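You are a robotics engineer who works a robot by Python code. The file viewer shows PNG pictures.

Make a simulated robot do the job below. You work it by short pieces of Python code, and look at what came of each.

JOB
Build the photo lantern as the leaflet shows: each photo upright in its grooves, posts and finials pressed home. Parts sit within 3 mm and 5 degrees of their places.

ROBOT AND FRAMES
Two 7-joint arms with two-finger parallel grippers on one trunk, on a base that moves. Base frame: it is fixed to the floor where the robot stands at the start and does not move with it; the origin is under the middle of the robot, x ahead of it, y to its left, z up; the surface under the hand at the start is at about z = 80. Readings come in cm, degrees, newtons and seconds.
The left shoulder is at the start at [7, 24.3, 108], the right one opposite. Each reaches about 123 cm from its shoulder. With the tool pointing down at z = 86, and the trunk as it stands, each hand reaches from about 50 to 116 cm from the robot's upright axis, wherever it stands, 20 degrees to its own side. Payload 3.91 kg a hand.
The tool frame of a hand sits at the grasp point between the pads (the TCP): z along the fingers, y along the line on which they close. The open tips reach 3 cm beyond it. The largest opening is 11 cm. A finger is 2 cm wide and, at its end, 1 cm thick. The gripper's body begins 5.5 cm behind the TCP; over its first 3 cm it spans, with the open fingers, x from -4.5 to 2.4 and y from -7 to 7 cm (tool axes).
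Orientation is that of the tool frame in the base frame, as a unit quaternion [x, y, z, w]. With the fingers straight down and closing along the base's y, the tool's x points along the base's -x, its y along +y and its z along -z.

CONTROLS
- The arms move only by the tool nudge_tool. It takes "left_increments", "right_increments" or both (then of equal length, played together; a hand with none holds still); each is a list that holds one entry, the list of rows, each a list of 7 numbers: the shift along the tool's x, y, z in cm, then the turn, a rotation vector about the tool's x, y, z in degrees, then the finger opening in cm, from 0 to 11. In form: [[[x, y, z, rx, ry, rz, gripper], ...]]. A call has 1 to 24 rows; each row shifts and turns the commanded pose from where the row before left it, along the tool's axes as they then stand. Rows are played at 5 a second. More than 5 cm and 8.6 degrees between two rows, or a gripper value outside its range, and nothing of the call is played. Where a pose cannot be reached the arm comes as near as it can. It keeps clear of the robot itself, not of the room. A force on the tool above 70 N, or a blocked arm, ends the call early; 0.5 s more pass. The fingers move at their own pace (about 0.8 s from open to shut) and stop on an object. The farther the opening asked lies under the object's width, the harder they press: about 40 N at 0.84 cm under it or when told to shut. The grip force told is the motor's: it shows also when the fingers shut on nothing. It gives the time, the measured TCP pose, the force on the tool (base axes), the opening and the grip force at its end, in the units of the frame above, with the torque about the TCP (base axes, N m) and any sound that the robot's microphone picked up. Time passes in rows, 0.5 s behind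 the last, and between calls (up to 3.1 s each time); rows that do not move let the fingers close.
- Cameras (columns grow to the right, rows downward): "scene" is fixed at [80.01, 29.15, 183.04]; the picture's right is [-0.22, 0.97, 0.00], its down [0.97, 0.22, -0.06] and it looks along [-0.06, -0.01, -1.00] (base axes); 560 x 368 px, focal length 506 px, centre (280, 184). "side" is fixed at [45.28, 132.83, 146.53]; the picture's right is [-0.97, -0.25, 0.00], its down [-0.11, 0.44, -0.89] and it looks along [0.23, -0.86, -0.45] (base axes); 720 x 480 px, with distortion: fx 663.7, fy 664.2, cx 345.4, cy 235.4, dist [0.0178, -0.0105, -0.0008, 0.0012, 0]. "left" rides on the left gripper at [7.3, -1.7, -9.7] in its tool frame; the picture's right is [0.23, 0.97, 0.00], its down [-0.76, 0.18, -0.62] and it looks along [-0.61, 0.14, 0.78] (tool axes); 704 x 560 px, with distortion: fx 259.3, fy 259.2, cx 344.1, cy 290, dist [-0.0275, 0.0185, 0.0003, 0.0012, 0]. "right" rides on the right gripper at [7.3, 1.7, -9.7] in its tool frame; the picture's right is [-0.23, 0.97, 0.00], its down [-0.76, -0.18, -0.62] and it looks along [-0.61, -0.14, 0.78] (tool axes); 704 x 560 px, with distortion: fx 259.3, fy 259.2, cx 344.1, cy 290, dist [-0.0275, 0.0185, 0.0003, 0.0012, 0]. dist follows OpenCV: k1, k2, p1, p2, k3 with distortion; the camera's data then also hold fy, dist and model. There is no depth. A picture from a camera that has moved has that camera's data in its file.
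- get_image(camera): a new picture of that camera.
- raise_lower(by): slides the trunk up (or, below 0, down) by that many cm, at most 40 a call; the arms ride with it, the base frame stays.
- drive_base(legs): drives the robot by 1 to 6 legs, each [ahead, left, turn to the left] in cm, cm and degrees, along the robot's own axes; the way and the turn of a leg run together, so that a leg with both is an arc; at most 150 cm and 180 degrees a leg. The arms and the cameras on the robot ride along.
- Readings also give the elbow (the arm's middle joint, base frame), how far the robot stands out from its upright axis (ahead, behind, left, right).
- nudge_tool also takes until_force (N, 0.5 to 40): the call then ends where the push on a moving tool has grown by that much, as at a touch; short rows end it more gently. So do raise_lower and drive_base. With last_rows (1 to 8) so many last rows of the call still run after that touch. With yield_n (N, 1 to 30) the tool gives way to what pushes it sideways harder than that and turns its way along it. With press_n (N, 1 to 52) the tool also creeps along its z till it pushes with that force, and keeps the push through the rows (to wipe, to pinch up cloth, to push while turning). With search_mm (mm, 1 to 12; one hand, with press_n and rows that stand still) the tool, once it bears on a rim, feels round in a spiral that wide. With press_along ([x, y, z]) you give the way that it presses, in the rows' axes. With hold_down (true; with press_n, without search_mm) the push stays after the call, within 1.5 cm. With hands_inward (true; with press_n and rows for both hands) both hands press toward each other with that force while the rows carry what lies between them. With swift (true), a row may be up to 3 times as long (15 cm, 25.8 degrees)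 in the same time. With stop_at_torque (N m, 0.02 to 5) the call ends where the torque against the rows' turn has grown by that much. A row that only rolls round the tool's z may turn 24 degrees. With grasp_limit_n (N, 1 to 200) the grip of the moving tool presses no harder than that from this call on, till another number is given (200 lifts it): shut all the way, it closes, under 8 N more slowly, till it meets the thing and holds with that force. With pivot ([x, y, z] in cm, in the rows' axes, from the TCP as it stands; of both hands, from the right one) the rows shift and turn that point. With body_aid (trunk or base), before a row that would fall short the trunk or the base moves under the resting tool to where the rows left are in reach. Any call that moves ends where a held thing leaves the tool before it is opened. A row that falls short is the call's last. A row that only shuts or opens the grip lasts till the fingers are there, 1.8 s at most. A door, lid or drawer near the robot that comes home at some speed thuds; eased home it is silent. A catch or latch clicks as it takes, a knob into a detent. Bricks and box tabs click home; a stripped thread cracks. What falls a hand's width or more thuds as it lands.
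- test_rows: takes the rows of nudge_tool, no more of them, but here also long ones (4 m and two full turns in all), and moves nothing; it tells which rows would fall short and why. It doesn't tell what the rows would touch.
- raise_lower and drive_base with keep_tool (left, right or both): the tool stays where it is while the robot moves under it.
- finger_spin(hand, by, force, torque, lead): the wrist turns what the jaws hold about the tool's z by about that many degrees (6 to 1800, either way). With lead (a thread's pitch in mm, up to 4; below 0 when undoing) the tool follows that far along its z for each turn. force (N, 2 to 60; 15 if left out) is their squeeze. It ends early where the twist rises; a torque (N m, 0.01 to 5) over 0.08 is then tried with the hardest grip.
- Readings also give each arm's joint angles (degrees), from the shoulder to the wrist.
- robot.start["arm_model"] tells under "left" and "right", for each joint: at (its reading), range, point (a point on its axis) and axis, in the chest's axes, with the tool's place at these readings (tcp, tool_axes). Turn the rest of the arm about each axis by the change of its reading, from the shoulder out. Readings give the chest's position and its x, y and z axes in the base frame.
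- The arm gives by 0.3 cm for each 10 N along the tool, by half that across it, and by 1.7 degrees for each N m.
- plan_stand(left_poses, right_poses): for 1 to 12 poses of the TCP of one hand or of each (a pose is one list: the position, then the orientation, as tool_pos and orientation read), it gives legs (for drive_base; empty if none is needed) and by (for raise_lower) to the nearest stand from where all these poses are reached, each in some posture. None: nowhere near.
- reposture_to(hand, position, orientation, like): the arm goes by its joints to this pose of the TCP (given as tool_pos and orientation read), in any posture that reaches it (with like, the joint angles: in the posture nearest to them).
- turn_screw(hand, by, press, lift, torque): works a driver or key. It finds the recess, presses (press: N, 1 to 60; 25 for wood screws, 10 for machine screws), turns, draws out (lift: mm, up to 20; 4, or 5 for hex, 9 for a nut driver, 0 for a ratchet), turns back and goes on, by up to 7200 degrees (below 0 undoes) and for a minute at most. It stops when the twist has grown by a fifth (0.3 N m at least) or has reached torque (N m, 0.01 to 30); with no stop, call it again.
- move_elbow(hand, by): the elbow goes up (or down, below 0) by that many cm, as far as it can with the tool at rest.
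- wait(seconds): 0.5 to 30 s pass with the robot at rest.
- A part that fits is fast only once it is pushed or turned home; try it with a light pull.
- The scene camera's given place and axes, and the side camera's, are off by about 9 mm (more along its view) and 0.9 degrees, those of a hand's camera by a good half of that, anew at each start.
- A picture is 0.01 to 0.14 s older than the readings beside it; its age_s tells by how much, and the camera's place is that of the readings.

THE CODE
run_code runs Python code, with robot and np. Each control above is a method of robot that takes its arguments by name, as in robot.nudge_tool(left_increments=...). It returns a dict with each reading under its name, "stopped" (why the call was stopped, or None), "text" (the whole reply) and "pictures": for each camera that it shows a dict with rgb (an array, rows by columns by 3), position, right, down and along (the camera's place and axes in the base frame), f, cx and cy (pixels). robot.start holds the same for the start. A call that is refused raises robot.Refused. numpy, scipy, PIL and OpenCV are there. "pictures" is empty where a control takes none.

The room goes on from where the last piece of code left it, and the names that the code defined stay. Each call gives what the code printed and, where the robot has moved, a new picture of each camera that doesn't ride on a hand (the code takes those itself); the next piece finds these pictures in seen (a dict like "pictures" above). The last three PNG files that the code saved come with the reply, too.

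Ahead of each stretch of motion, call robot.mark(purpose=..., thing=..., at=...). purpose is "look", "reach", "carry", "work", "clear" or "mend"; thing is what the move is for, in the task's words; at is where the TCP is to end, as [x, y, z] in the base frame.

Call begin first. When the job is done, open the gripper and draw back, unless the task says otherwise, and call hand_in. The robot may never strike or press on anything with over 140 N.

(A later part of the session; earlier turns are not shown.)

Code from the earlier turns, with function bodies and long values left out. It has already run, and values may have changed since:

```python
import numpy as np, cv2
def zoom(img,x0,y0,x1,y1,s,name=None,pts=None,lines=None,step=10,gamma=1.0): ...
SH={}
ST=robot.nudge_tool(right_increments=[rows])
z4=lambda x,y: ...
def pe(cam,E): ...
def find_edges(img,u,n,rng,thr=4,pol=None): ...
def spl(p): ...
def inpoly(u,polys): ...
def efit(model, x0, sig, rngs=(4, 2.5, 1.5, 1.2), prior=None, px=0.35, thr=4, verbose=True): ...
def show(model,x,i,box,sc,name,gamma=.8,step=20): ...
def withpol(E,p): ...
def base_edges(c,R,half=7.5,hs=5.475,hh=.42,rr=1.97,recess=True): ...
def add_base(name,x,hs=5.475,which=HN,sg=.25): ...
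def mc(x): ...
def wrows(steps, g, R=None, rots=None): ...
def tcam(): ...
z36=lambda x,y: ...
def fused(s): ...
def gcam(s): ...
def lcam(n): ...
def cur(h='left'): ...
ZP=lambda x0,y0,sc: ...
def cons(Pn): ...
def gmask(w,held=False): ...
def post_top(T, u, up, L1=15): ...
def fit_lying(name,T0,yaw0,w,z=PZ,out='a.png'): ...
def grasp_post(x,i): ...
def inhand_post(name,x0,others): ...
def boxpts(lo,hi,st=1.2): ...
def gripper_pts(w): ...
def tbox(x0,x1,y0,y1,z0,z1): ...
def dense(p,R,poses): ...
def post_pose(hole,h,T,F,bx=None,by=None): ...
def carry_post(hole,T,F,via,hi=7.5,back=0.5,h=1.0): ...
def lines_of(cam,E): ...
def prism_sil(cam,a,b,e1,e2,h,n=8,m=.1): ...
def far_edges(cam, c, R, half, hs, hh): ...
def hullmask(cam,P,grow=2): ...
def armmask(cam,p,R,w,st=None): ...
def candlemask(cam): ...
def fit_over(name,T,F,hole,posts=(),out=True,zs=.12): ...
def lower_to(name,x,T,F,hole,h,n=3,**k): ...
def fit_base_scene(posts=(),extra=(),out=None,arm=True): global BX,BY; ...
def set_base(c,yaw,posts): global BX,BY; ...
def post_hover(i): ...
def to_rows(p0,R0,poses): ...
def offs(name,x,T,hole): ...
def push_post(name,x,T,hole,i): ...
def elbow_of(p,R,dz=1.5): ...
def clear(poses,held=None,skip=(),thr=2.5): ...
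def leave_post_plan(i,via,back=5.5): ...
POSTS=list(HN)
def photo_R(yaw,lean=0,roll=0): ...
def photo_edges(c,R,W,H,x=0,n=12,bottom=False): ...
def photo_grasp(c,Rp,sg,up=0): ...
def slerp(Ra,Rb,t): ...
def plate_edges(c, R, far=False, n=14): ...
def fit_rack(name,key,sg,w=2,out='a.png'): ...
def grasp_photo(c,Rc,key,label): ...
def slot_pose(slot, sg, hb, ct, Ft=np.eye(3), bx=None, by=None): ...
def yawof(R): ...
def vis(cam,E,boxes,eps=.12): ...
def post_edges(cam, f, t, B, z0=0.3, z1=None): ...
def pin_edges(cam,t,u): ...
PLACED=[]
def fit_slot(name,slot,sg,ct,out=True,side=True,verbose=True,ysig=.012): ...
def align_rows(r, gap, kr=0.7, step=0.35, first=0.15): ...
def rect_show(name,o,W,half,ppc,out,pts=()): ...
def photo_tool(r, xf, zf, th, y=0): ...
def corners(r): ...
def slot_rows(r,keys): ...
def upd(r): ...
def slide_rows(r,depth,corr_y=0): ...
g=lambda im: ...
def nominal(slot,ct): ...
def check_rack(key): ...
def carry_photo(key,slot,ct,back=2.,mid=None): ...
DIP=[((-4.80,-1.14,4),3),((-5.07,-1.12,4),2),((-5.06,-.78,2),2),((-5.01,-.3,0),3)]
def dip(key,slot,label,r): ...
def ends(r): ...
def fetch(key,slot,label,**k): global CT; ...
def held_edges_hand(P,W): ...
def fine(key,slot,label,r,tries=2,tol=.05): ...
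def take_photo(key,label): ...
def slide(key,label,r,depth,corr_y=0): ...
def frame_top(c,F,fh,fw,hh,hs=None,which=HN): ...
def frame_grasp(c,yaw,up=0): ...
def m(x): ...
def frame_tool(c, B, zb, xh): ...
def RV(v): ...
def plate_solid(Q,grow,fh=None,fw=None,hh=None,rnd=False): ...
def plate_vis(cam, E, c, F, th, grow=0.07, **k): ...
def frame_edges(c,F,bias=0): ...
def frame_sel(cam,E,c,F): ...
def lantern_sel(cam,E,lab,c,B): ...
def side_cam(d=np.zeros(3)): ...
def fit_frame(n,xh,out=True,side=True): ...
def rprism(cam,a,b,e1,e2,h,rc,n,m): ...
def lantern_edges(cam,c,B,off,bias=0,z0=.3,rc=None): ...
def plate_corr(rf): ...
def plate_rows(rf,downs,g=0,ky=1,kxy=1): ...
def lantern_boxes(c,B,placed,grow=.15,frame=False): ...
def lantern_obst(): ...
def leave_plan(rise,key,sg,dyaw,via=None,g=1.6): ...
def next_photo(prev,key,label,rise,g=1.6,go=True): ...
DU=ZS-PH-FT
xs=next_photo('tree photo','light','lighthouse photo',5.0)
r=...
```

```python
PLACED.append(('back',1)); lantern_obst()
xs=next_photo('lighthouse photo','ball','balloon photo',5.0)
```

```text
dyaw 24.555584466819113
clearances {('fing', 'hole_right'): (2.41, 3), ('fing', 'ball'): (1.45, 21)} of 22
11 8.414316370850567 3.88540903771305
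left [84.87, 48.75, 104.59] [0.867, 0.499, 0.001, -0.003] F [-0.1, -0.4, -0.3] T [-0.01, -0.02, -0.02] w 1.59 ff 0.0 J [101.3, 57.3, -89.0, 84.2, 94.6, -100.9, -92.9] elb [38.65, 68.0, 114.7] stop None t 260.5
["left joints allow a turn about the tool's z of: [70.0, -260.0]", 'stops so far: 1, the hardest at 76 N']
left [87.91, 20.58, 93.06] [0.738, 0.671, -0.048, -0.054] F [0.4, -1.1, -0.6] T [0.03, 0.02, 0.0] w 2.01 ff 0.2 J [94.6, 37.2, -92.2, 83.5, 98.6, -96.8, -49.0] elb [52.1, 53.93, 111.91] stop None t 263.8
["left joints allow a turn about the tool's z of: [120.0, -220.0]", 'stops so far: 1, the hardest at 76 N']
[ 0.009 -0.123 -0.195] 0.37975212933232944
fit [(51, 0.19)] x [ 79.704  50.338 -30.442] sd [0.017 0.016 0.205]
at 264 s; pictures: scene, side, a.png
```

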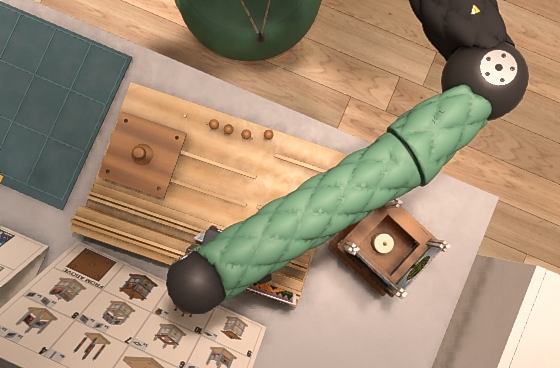

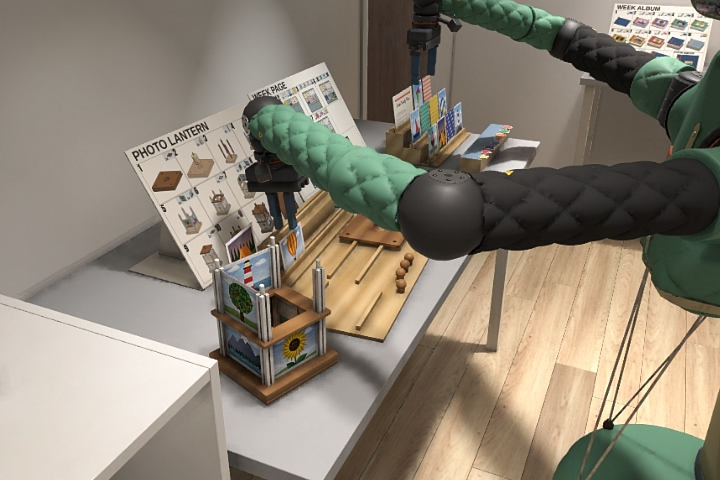

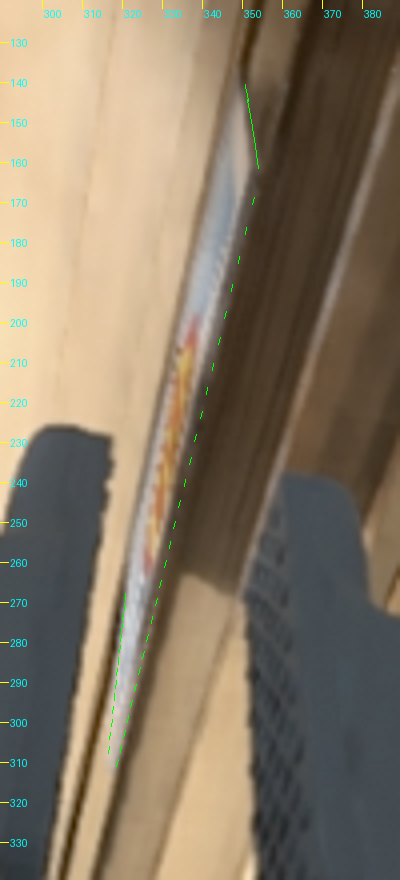

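```python
set_base([xs[0]+.15,xs[1]-.02,82.18],xs[2],POSTS); lantern_obst()
r=fetch('ball','front','balloon photo')
```

```text
move (tool) [ 0.122 -0.164  2.309] turn [ 0.337 -0.003  0.176]
left [87.42, 20.97, 91.03] [0.739, 0.67, -0.047, -0.053] F [0.5, -0.7, -0.5] T [-0.04, -0.15, -0.04] w 0.02 ff 40.0 J [93.2, 37.8, -92.4, 84.3, 97.5, -95.7, -48.9] elb [52.06, 54.61, 110.78] stop None t 265.6
["left joints allow a turn about the tool's z of: [120.0, -220.0]", 'stops so far: 1, the hardest at 76 N']
[0.05  0.146 0.18 ]
in hand [-1.153  0.     1.782]
clearances {('held', 'hole_near'): (0.6, 26), ('held', 'hole_left'): (1.26, 26)} of 27
15 [ 75.557  53.694 109.969]
left [75.59, 53.75, 110.13] [0.867, 0.498, 0.029, -0.018] F [0.4, -0.3, -0.1] T [0.0, 0.02, -0.03] w 0.01 ff 40.4 J [106.9, 67.0, -88.1, 94.7, 94.0, -106.3, -92.4] elb [30.2, 72.57, 114.87] stop None t 269.8
["left joints allow a turn about the tool's z of: [80.0, -260.0]", 'stops so far: 1, the hardest at 76 N']
[0.122 0.038 0.116]
n [162, 19, 182, 37] base [ 79.764  50.111  82.312 -30.199] tilt [-0.229 -0.046] photo [-1.215  0.004  1.883] [ 0.009 -0.127  0.026] gap 10.818
groove mouth - photo bottom (along, normal, down) [-0.422 -0.096  2.473] turn needed [ 0.047 -3.521 -0.073] | normal at near/far end -0.102 -0.090
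[array([-4.578,  0.09 , -2.165]), array([ 5.423,  0.102, -2.78 ])]
at 270 s; pictures: scene, side, b.png, a.png, c.png
```

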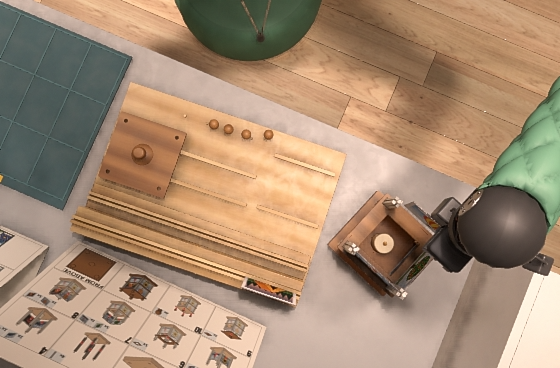

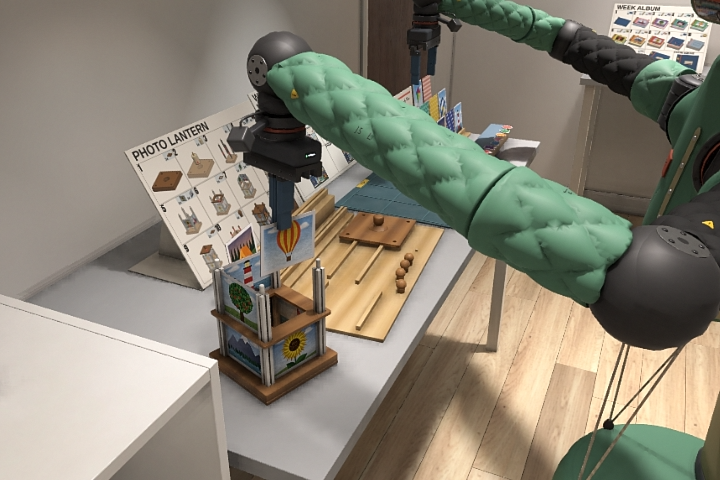

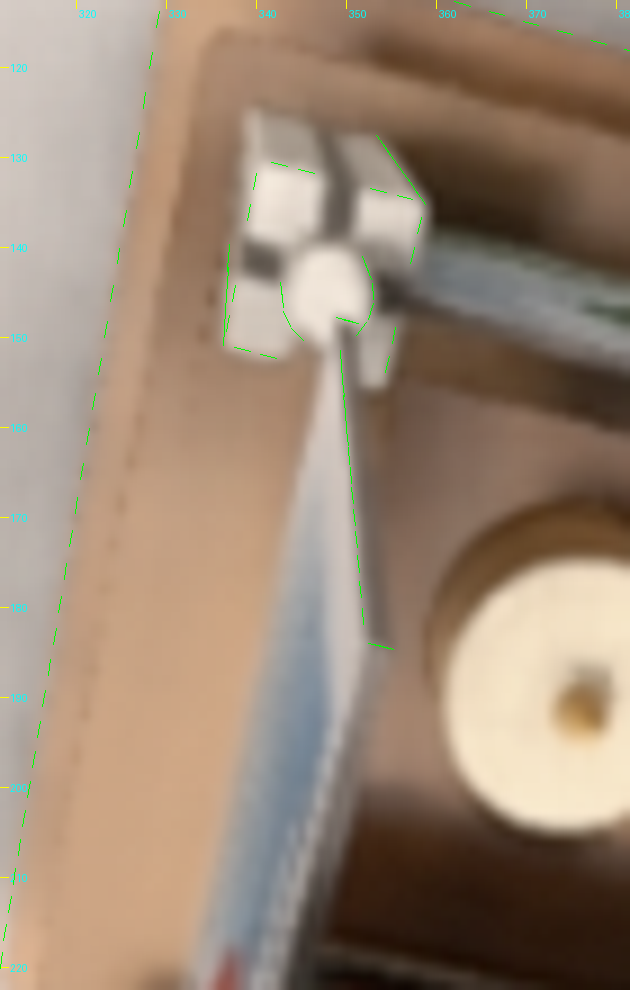

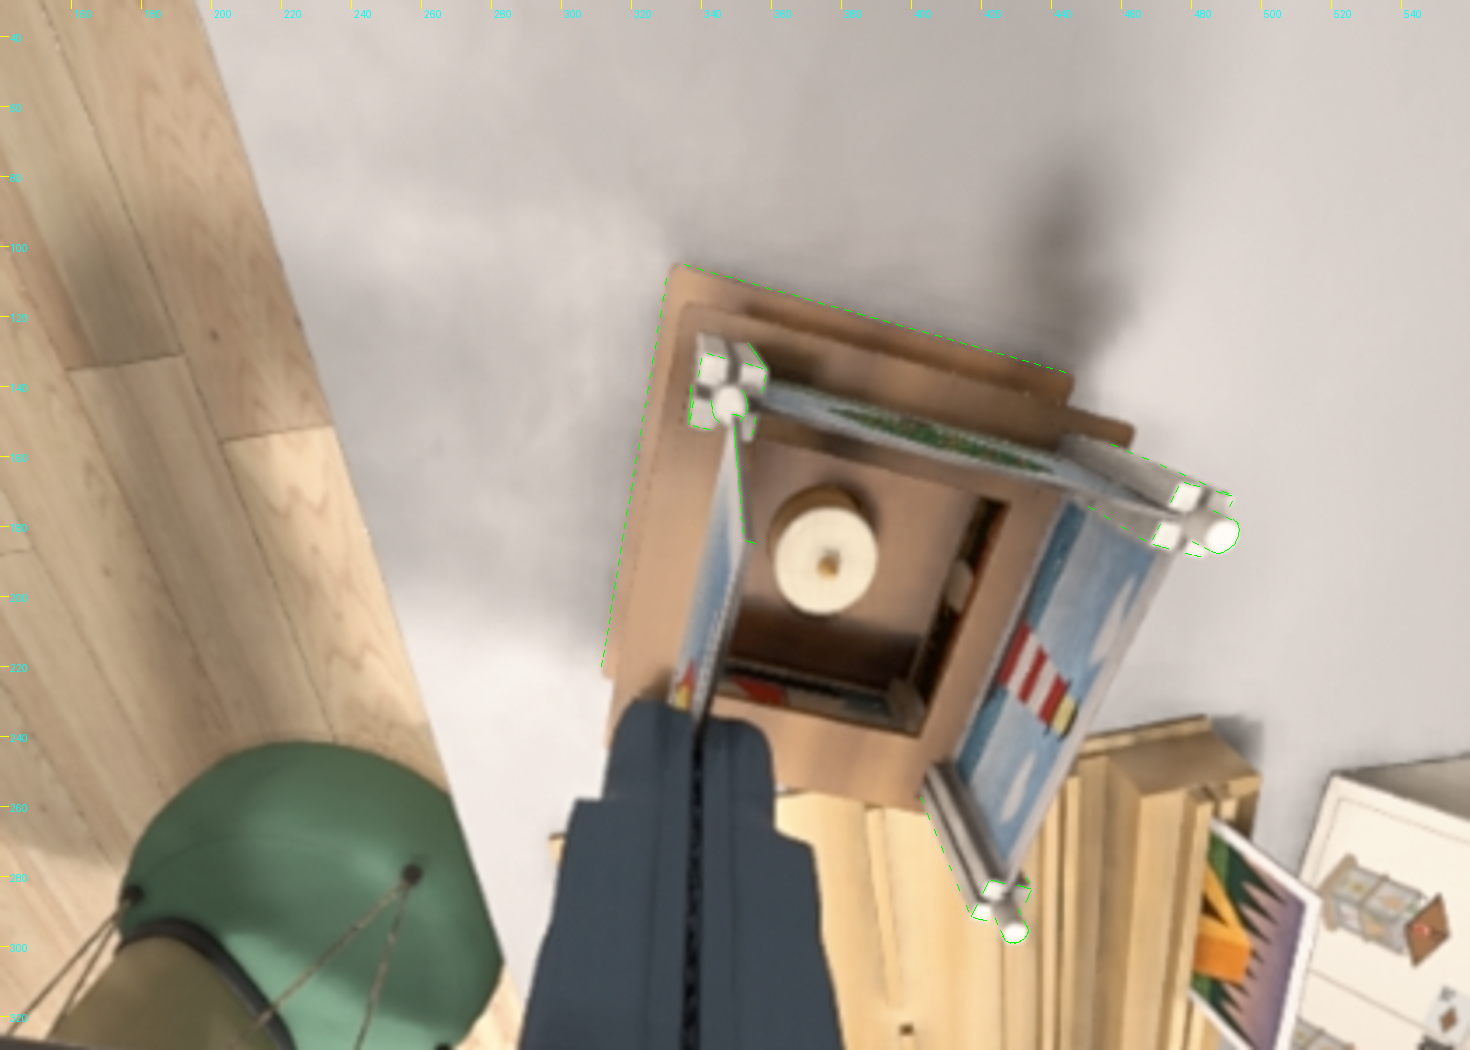

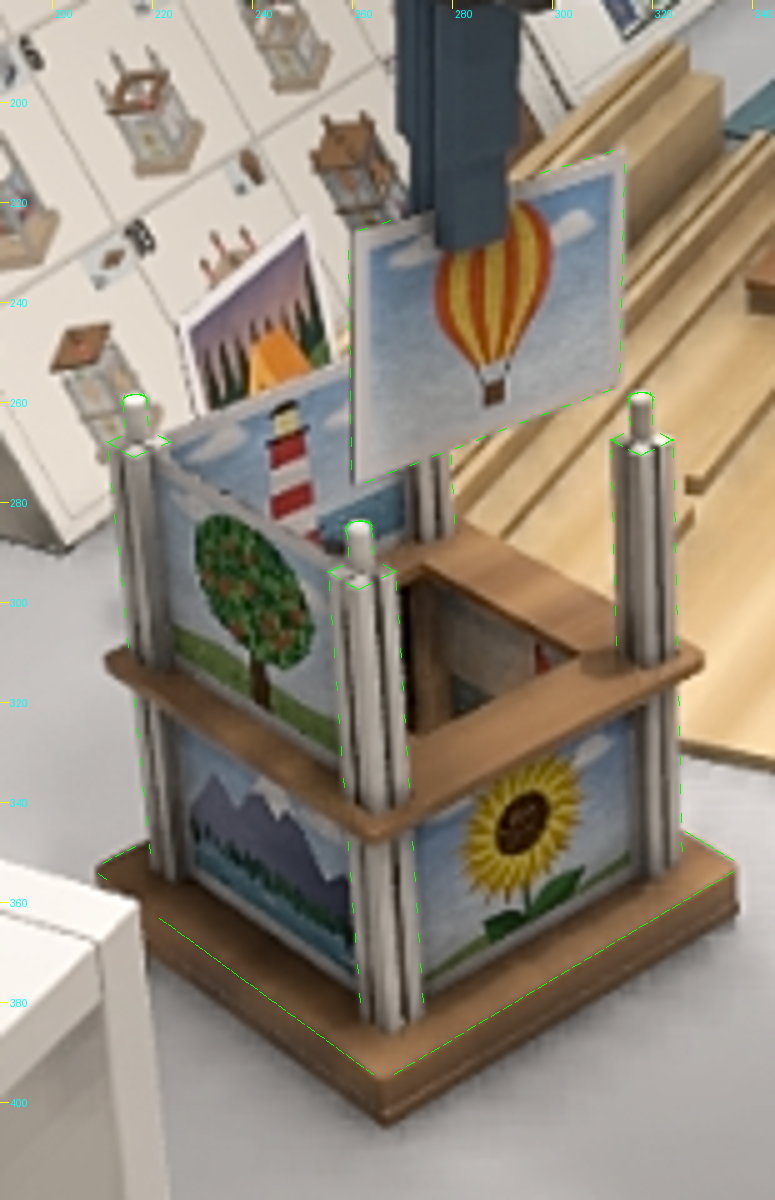

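```python
r=dip('ball','front','balloon photo',r); print(ends(r))
if ST['stopped'] is None and r['d'][2]<.8:
    r=fine('ball','front','balloon photo',r); print(corners(r),ends(r))
```

```text
left [75.53, 53.98, 107.7] [0.867, 0.497, 0.0, -0.003] F [-0.2, 0.3, 0.2] T [-0.03, -0.02, 0.0] w 0.01 ff 40.0 J [104.7, 67.6, -87.8, 94.2, 96.5, -105.2, -92.8] elb [30.08, 72.62, 113.91] stop None t 272.2
["left joints allow a turn about the tool's z of: [80.0, -260.0]", 'stops so far: 1, the hardest at 76 N']
n [162, 17, 166, 36] base [ 79.796  50.257  82.207 -29.586] tilt [-0.032 -0.261] photo [-1.225  0.003  1.886] [ 0.014 -0.06   0.03 ] gap 10.806
groove mouth - photo bottom (along, normal, down) [-0.02   0.039  0.261] turn needed [-0.069 -0.19  -0.762] | normal at near/far end -0.027 0.105
[array([-4.99 , -0.106, -0.244]), array([ 5.029,  0.028, -0.277])]
0.10563292639477756
left [75.55, 53.81, 107.78] [0.866, 0.501, 0.0, -0.004] F [0.4, 0.0, 0.1] T [-0.04, -0.01, -0.01] w 0.01 ff 40.2 J [104.6, 67.6, -87.8, 94.2, 96.5, -105.2, -92.3] elb [30.29, 73.09, 113.93] stop None t 273.0
["left joints allow a turn about the tool's z of: [80.0, -260.0]", 'stops so far: 1, the hardest at 76 N']
n [166, 17, 172, 36] base [ 79.791  50.061  82.25  -29.638] tilt [-0.209 -0.057] photo [-1.229  0.005  1.907] [ 0.014 -0.064  0.031] gap 10.803
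groove mouth - photo bottom (along, normal, down) [0.02  0.051 0.241] turn needed [-0.201  0.046 -0.256] | normal at near/far end 0.029 0.074
left [75.55, 53.82, 107.8] [0.863, 0.504, 0.002, -0.002] F [-1.1, -0.7, 0.3] T [-0.03, 0.04, 0.01] w 0.01 ff 40.3 J [104.6, 67.7, -87.7, 94.4, 96.2, -104.9, -91.8] elb [30.28, 72.98, 113.96] stop None t 273.6
["left joints allow a turn about the tool's z of: [80.0, -260.0]", 'stops so far: 1, the hardest at 76 N']
n [164, 17, 169, 36] base [ 79.745  50.149  82.285 -29.678] tilt [-0.085 -0.176] photo [-1.231  0.006  1.916] [ 0.008 -0.055  0.027] gap 10.806
groove mouth - photo bottom (along, normal, down) [-0.015 -0.06   0.186] turn needed [ 0.099 -0.283  0.28 ] | normal at near/far end -0.036 -0.085
[array([-4.995,  0.085, -0.161]), array([ 5.025,  0.036, -0.211])] 0.0848854909689326
at 274 s; pictures: scene, side, b.png
```

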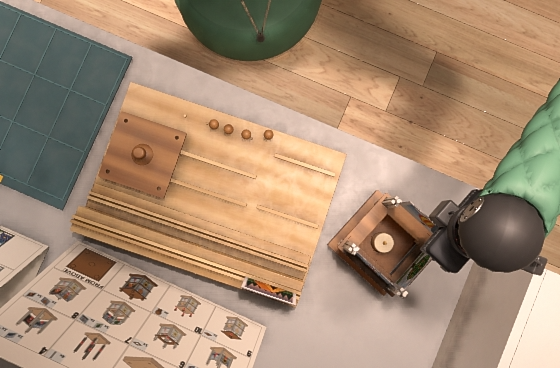

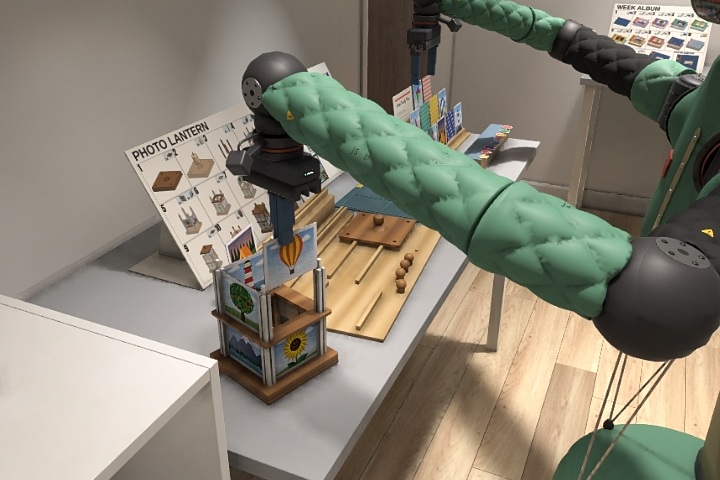

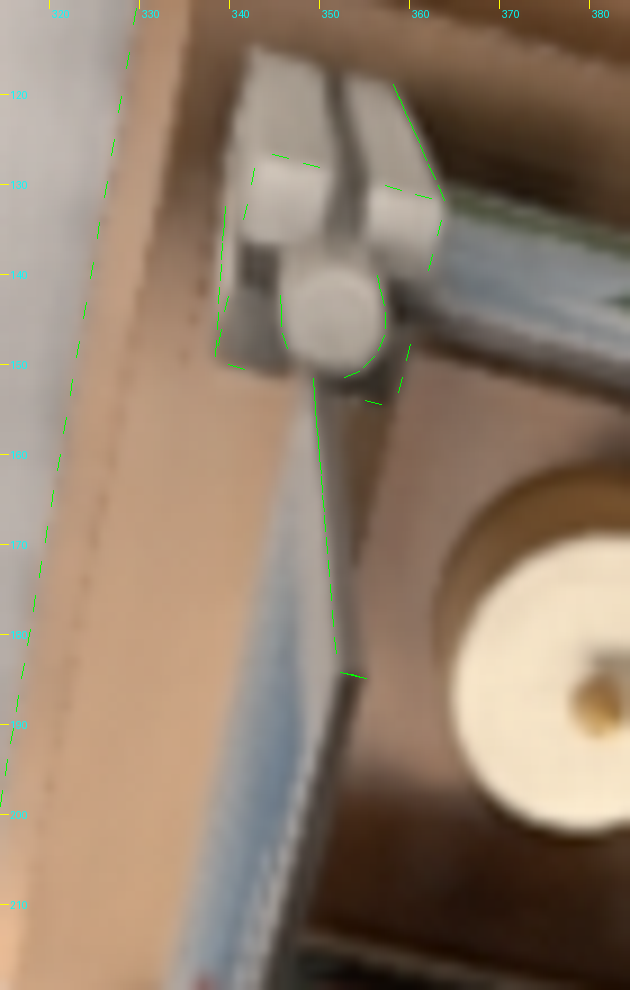

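```python
d=slide('ball','balloon photo',r,DU,-.05)
```

```text
left [75.5, 54.05, 99.84] [0.863, 0.505, 0.002, -0.002] F [0.1, -0.3, -0.7] T [-0.01, 0.02, 0.01] w 0.01 ff 39.8 J [101.4, 69.4, -91.5, 96.8, 94.5, -98.2, -91.7] elb [29.29, 73.53, 111.51] stop stopped in row 17 (left hand): the force on the tool changed by as much as was asked; the commanded pose now lies on the row's line, as far along as the tool got t 279.1
["left joints allow a turn about the tool's z of: [80.0, -260.0]", 'stops so far: 1, the hardest at 76 N', "stopped in row 17 (left hand): the force on the tool changed by as much as was asked; the commanded pose now lies on the row's line, as far along as the tool got"]
end - planned [ 0.008  0.07  -0.105]
at 279 s; pictures: scene, side, c.png
```

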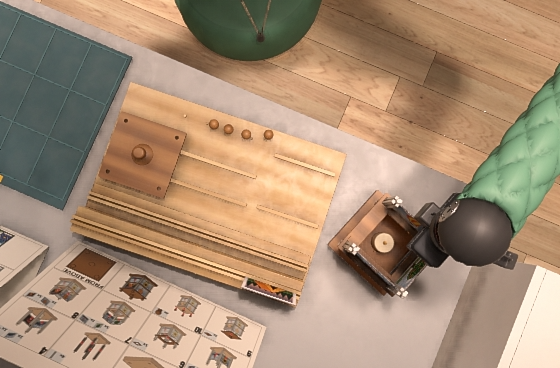

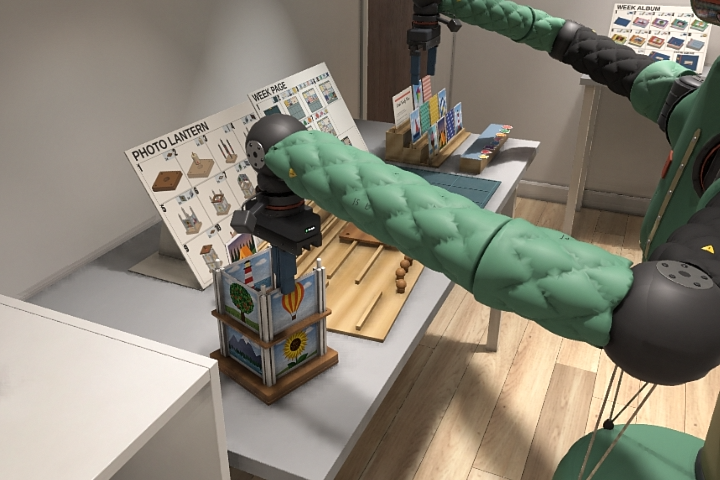

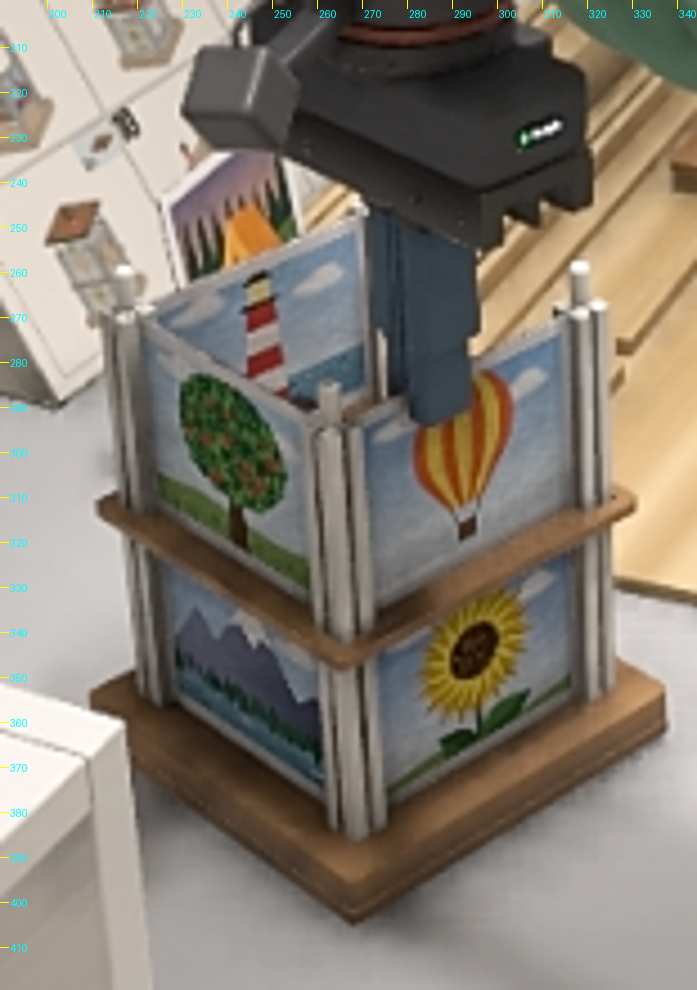

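```python
PLACED.append(('front',1)); lantern_obst()
xs=next_photo('balloon photo','tent','tent photo',5.0)
```

```text
dyaw 23.666181173420455
clearances {('fing', 'tent'): (1.45, 19)} of 20
10 8.558201536821999 4.196179675605364
left [75.4, 53.96, 104.93] [0.863, 0.505, 0.002, -0.002] F [0.1, 0.3, 0.2] T [-0.01, 0.02, 0.04] w 1.61 ff 0.0 J [103.5, 68.3, -89.0, 95.3, 95.8, -102.7, -91.7] elb [29.75, 73.06, 113.01] stop None t 280.6
["left joints allow a turn about the tool's z of: [80.0, -260.0]", 'stops so far: 1, the hardest at 76 N']
left [93.64, 31.55, 97.24] [0.74, 0.668, -0.049, -0.056] F [1.0, -0.2, -0.8] T [-0.05, -0.03, 0.03] w 2.01 ff 0.1 J [98.1, 38.3, -92.9, 70.7, 98.8, -101.3, -62.9] elb [51.46, 55.08, 113.31] stop None t 283.6
["left joints allow a turn about the tool's z of: [100.0, -240.0]", 'stops so far: 1, the hardest at 76 N']
[-0.12  -0.016  0.019] 0.23446998573365205
fit [(29, 0.13)] x [ 79.526  50.366 -30.13 ] sd [0.037 0.025 0.298]
at 284 s; pictures: scene, side, a.png
```

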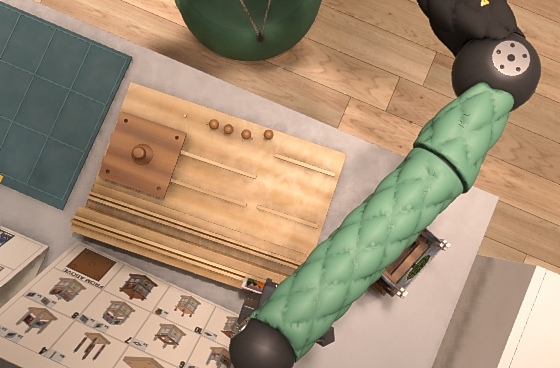

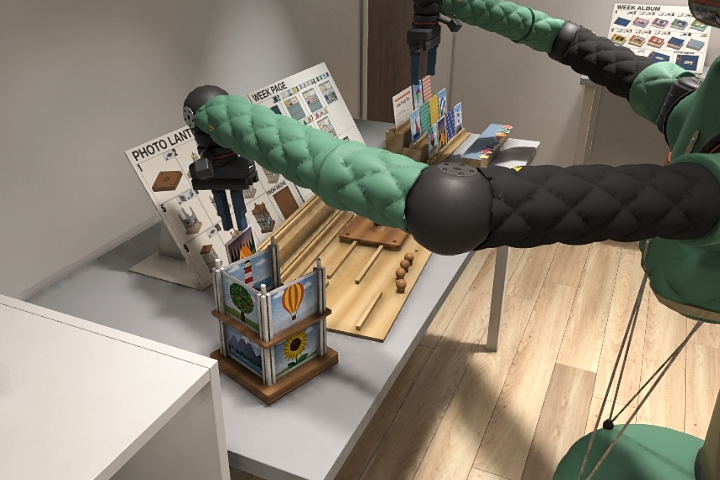

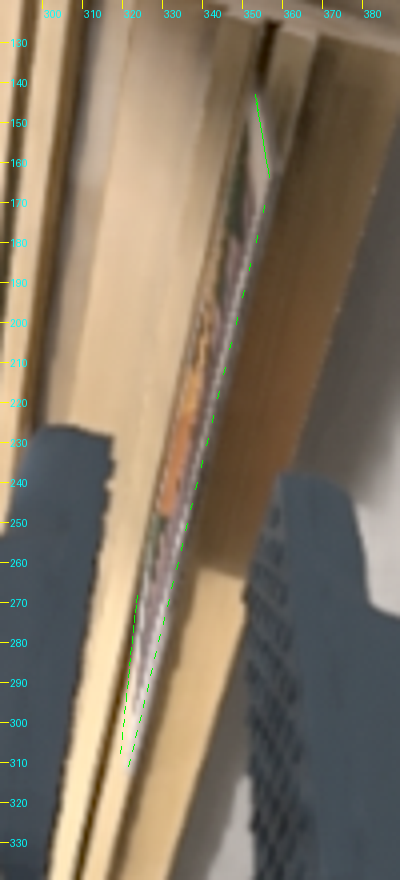

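```python
set_base([79.76,50.25,82.18],-29.7,POSTS); lantern_obst()
r=fetch('tent','right','tent photo')
```

```text
move (tool) [0.021 0.018 2.502] turn [ 0.028 -0.166 -0.164]
left [93.5, 31.72, 94.73] [0.738, 0.67, -0.049, -0.056] F [2.3, -1.2, -0.4] T [-0.04, -0.2, -0.07] w 0.02 ff 40.1 J [96.9, 38.8, -93.8, 71.7, 98.4, -99.4, -62.3] elb [51.38, 55.08, 112.31] stop None t 285.5
["left joints allow a turn about the tool's z of: [100.0, -240.0]", 'stops so far: 1, the hardest at 76 N']
[ 0.168  0.084 -0.069]
in hand [-1.105  0.     1.552]
clearances {('held', 'hole_right'): (0.6, 22), ('held', 'hole_near'): (1.26, 22), ('held', 'ph_back'): (2.39, 22)} of 23
13 [ 76.468  45.894 109.736]
left [76.16, 45.44, 109.7] [0.258, 0.965, 0.007, -0.037] F [0.1, -0.2, -0.5] T [-0.01, -0.01, 0.0] w 0.01 ff 39.8 J [110.0, 61.1, -93.5, 95.3, 101.4, -106.8, 5.4] elb [34.6, 69.48, 117.69] stop None t 289.2
["left joints allow a turn about the tool's z of: [170.0, -170.0]", 'stops so far: 1, the hardest at 76 N']
[-0.071 -0.351 -0.048]
n [152, 19, 206, 36] base [ 79.678  50.205  82.165 -29.606] tilt [ 0.04  -0.102] photo [-0.912  0.     1.579] [-0.004 -0.16  -0.016] gap 10.832
groove mouth - photo bottom (along, normal, down) [-0.282  0.29   2.521] turn needed [-0.179 -4.046 -0.284] | normal at near/far end 0.265 0.315
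[array([-4.716, -0.315, -2.167]), array([ 5.279, -0.265, -2.874])]
at 289 s; pictures: scene, side, b.png, a.png, c.png
```

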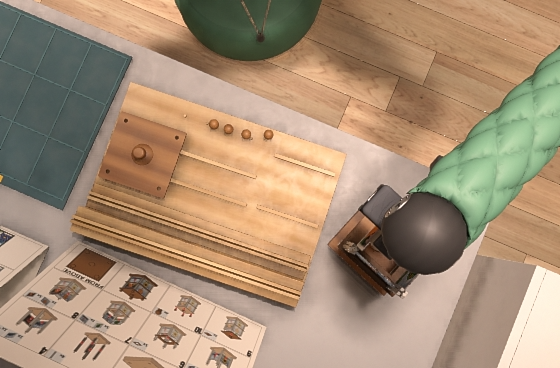

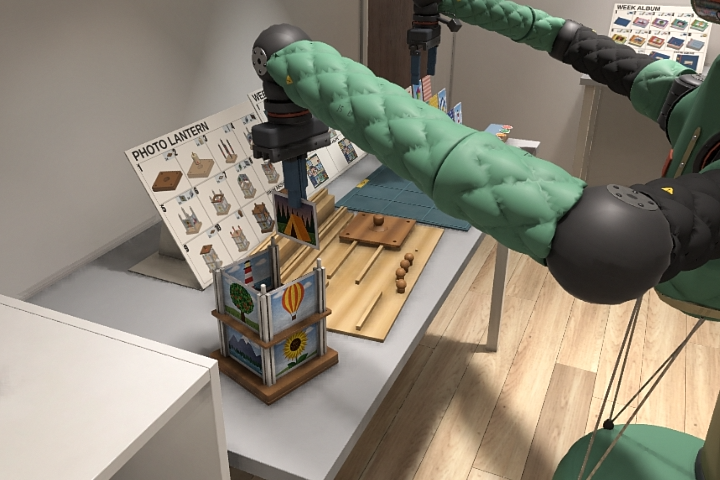

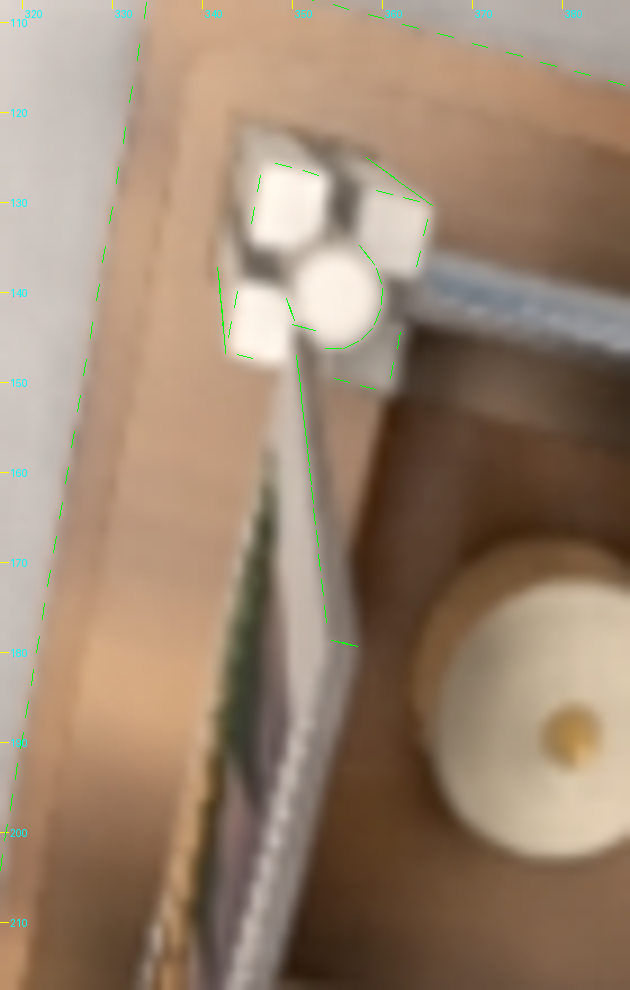

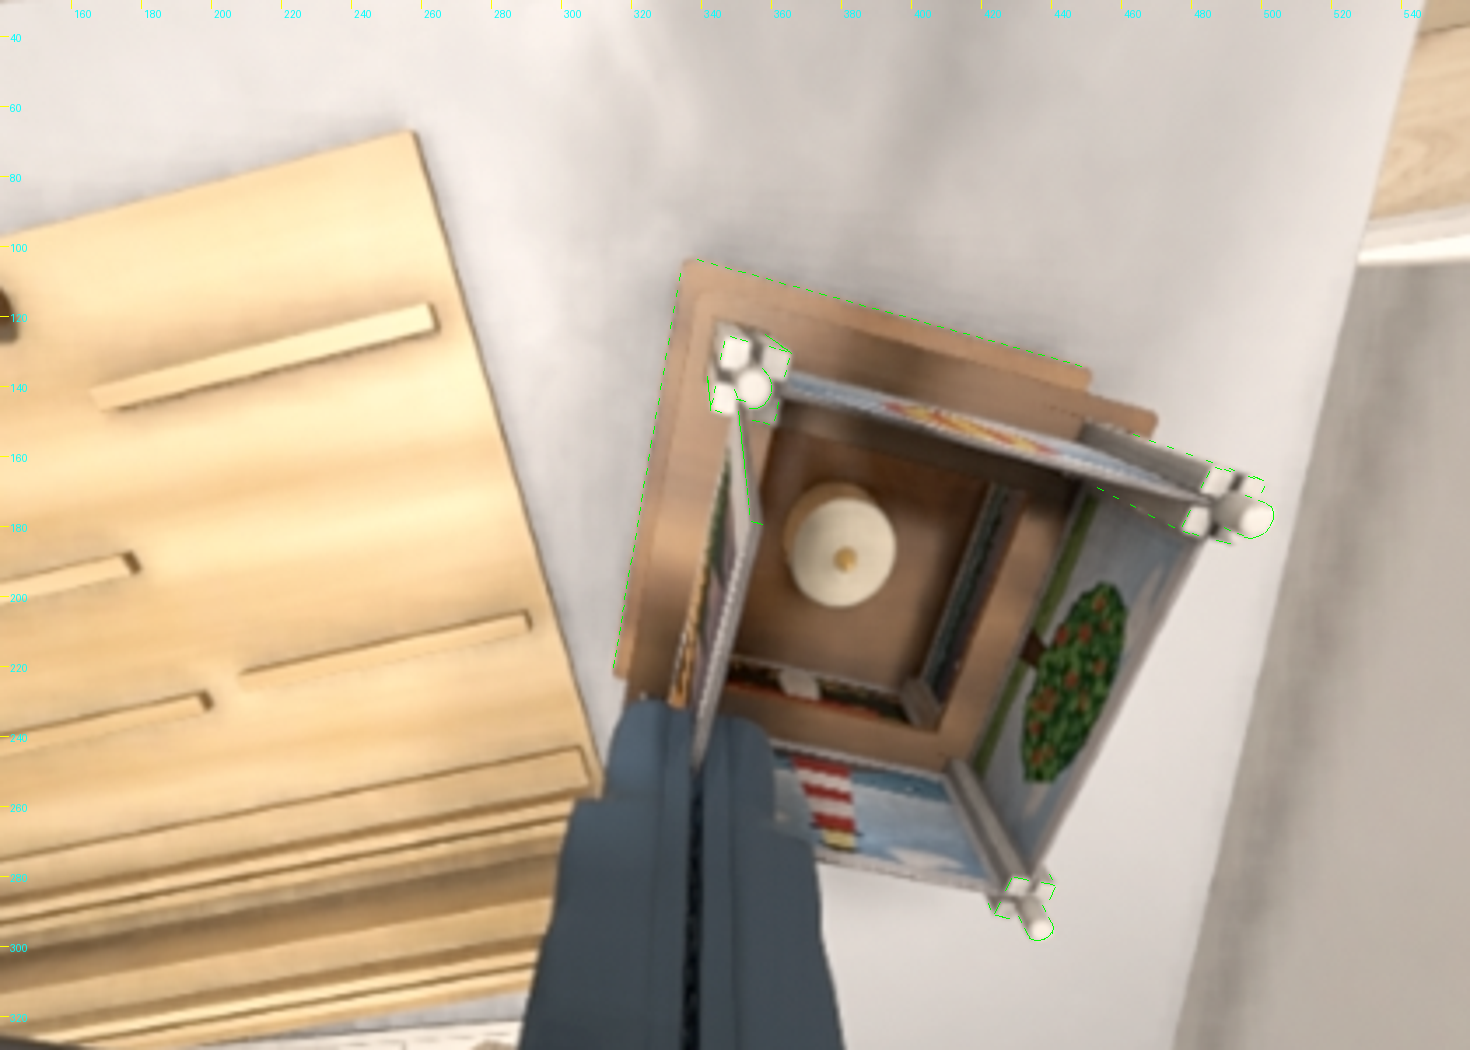

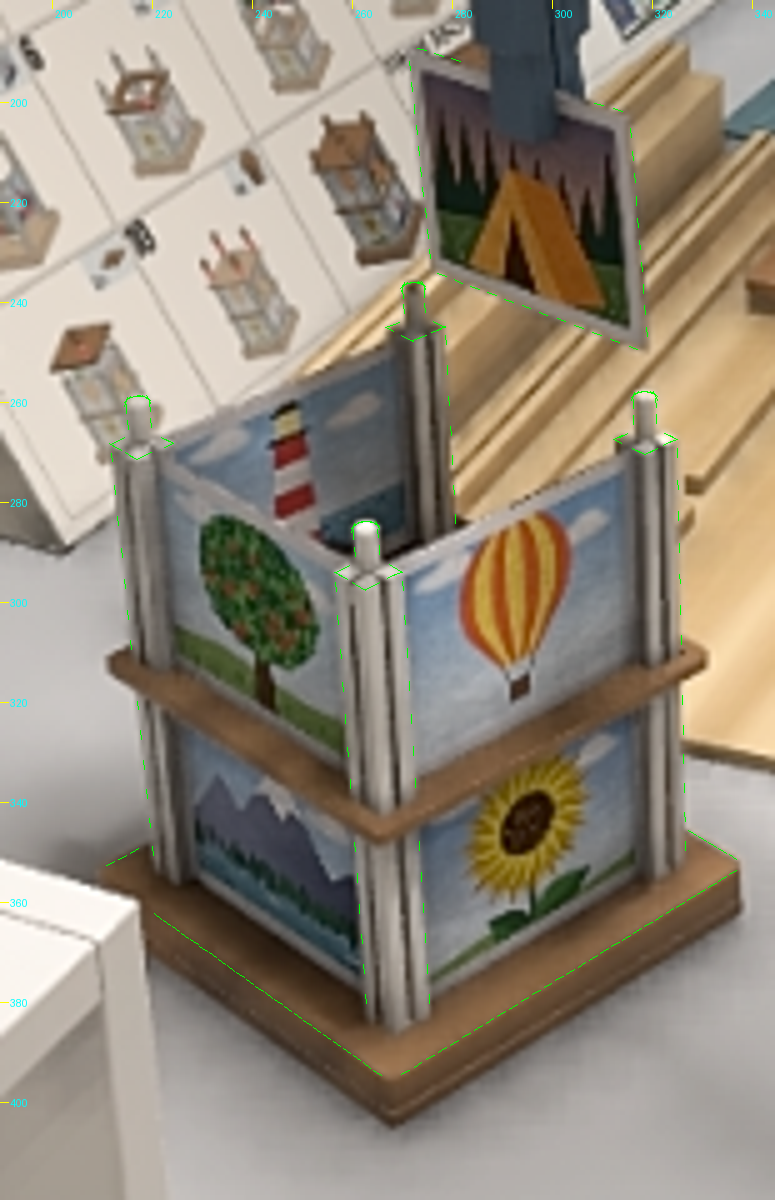

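```python
r=dip('tent','right','tent photo',r); print(ends(r))
if ST['stopped'] is None and r['d'][2]<.8:
    r=fine('tent','right','tent photo',r); print(corners(r),ends(r))
```

```text
left [75.89, 46.03, 107.62] [0.255, 0.967, 0.001, -0.001] F [0.5, -0.5, -0.5] T [0.01, -0.11, -0.02] w 0.01 ff 39.7 J [108.1, 63.7, -93.1, 98.3, 99.4, -101.6, 5.8] elb [33.04, 71.31, 116.51] stop None t 292.1
["left joints allow a turn about the tool's z of: [170.0, -170.0]", 'stops so far: 1, the hardest at 76 N']
n [158, 17, 195, 36] base [ 79.631  50.244  82.271 -29.522] tilt [ 0.077 -0.042] photo [-0.916 -0.002  1.577] [ 0.007  0.002 -0.013] gap 10.84
groove mouth - photo bottom (along, normal, down) [-0.102 -0.119  0.313] turn needed [ 0.225 -0.044  0.106] | normal at near/far end -0.110 -0.129
[array([-4.908,  0.129, -0.309]), array([ 5.112,  0.11 , -0.317])]
0.12854244383036742
left [75.83, 45.8, 107.43] [0.254, 0.967, 0.001, -0.001] F [0.4, -0.2, -0.3] T [0.04, 0.01, 0.02] w 0.01 ff 39.6 J [107.9, 63.7, -93.0, 98.3, 99.4, -101.5, 5.9] elb [33.04, 71.31, 116.51] stop None t 293.1
["left joints allow a turn about the tool's z of: [170.0, -170.0]", 'stops so far: 1, the hardest at 76 N']
n [156, 17, 195, 34] base [ 79.641  50.244  82.211 -29.529] tilt [ 0.041 -0.133] photo [-0.922  0.001  1.601] [ 0.008 -0.057 -0.009] gap 10.823
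groove mouth - photo bottom (along, normal, down) [-0.067  0.05   0.194] turn needed [ 0.203 -0.01   0.187] | normal at near/far end 0.066 0.033
left [75.88, 45.84, 107.45] [0.258, 0.966, 0.001, -0.002] F [0.5, 0.1, -0.1] T [0.03, -0.02, 0.0] w 0.01 ff 40.4 J [107.9, 63.6, -93.0, 98.2, 99.4, -101.6, 5.3] elb [33.23, 71.08, 116.66] stop None t 293.8
["left joints allow a turn about the tool's z of: [170.0, -170.0]", 'stops so far: 1, the hardest at 76 N']
n [157, 17, 194, 35] base [ 79.709  50.214  82.289 -29.874] tilt [ 0.058 -0.255] photo [-0.925  0.002  1.609] [ 0.01  -0.007 -0.019] gap 10.846
groove mouth - photo bottom (along, normal, down) [-0.084 -0.022  0.168] turn needed [ 0.212 -0.066  0.142] | normal at near/far end -0.009 -0.034
[array([-4.926,  0.034, -0.162]), array([ 5.094,  0.009, -0.174])] 0.034317251836333426
at 294 s; pictures: scene, side, b.png
```

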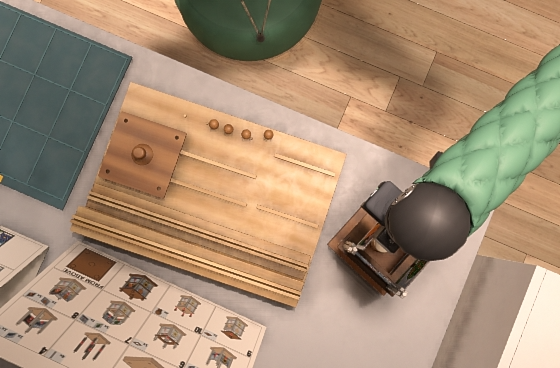

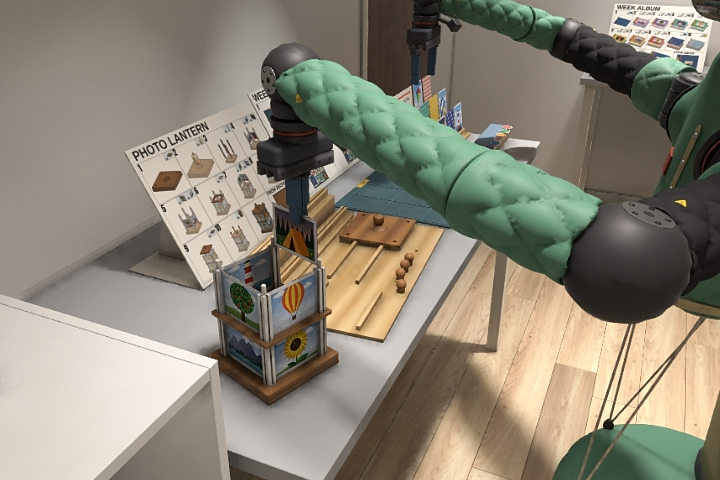

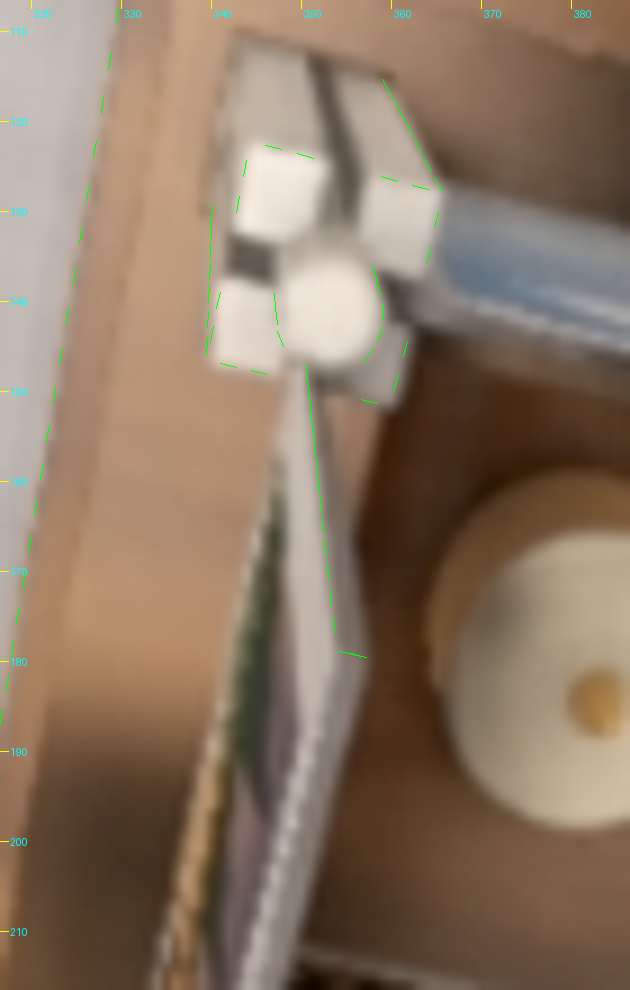

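```python
d=slide('tent','tent photo',r,DU,0)
for k in ['tree_hover','tree_grip','light_hover','light_grip','sail_hover','sail_grip','frame_hover','candle_pre','candle_pre2','candle_grip']:
    c=lcam(k); print(k,np.round(c.pos,1),np.round(c.proj(np.array([73.3,-.2,83.5]))))
zoom(SH['tree_grip'],60,20,300,260,4,'a.png',gamma=.9,step=20); zoom(SH['sail_grip'],60,0,320,300,3.5,'b.png',gamma=.9,step=20)
```

```text
left [76.07, 45.95, 99.57] [0.258, 0.966, 0.001, -0.002] F [-0.7, 0.1, 1.5] T [-0.02, -0.04, 0.04] w 0.01 ff 40.2 J [103.2, 65.1, -95.0, 100.4, 96.3, -95.7, 5.5] elb [32.4, 71.68, 113.71] stop stopped in row 17 (left hand): the force on the tool changed by as much as was asked; the commanded pose now lies on the row's line, as far along as the tool got t 299.5
["left joints allow a turn about the tool's z of: [170.0, -160.0]", 'stops so far: 1, the hardest at 76 N', "stopped in row 17 (left hand): the force on the tool changed by as much as was asked; the commanded pose now lies on the row's line, as far along as the tool got"]
end - planned [ 0.13   0.132 -0.06 ]
tree_hover [ 91.4   4.5 106.5] [166. 130.]
tree_grip [ 91.1   4.3 103.8] [143. 131.]
light_hover [ 87.7  16.2 102.3] [207. 278.]
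light_grip [ 87.4  16.5 100.1] [197. 295.]
sail_hover [ 86.9   4.9 102.5] [190. 153.]
sail_grip [ 86.    5.2 100.1] [177. 166.]
frame_hover [67.2 20.5 96.7] [-157.  158.]
candle_pre [ 55.6  -1.1 104.2] [328. 295.]
candle_pre2 [ 55.9   2.9 100.1] [285. 319.]
candle_grip [55.9 -1.  98.9] [318. 329.]
at 299 s; pictures: scene, side, c.png, a.png, b.png
```

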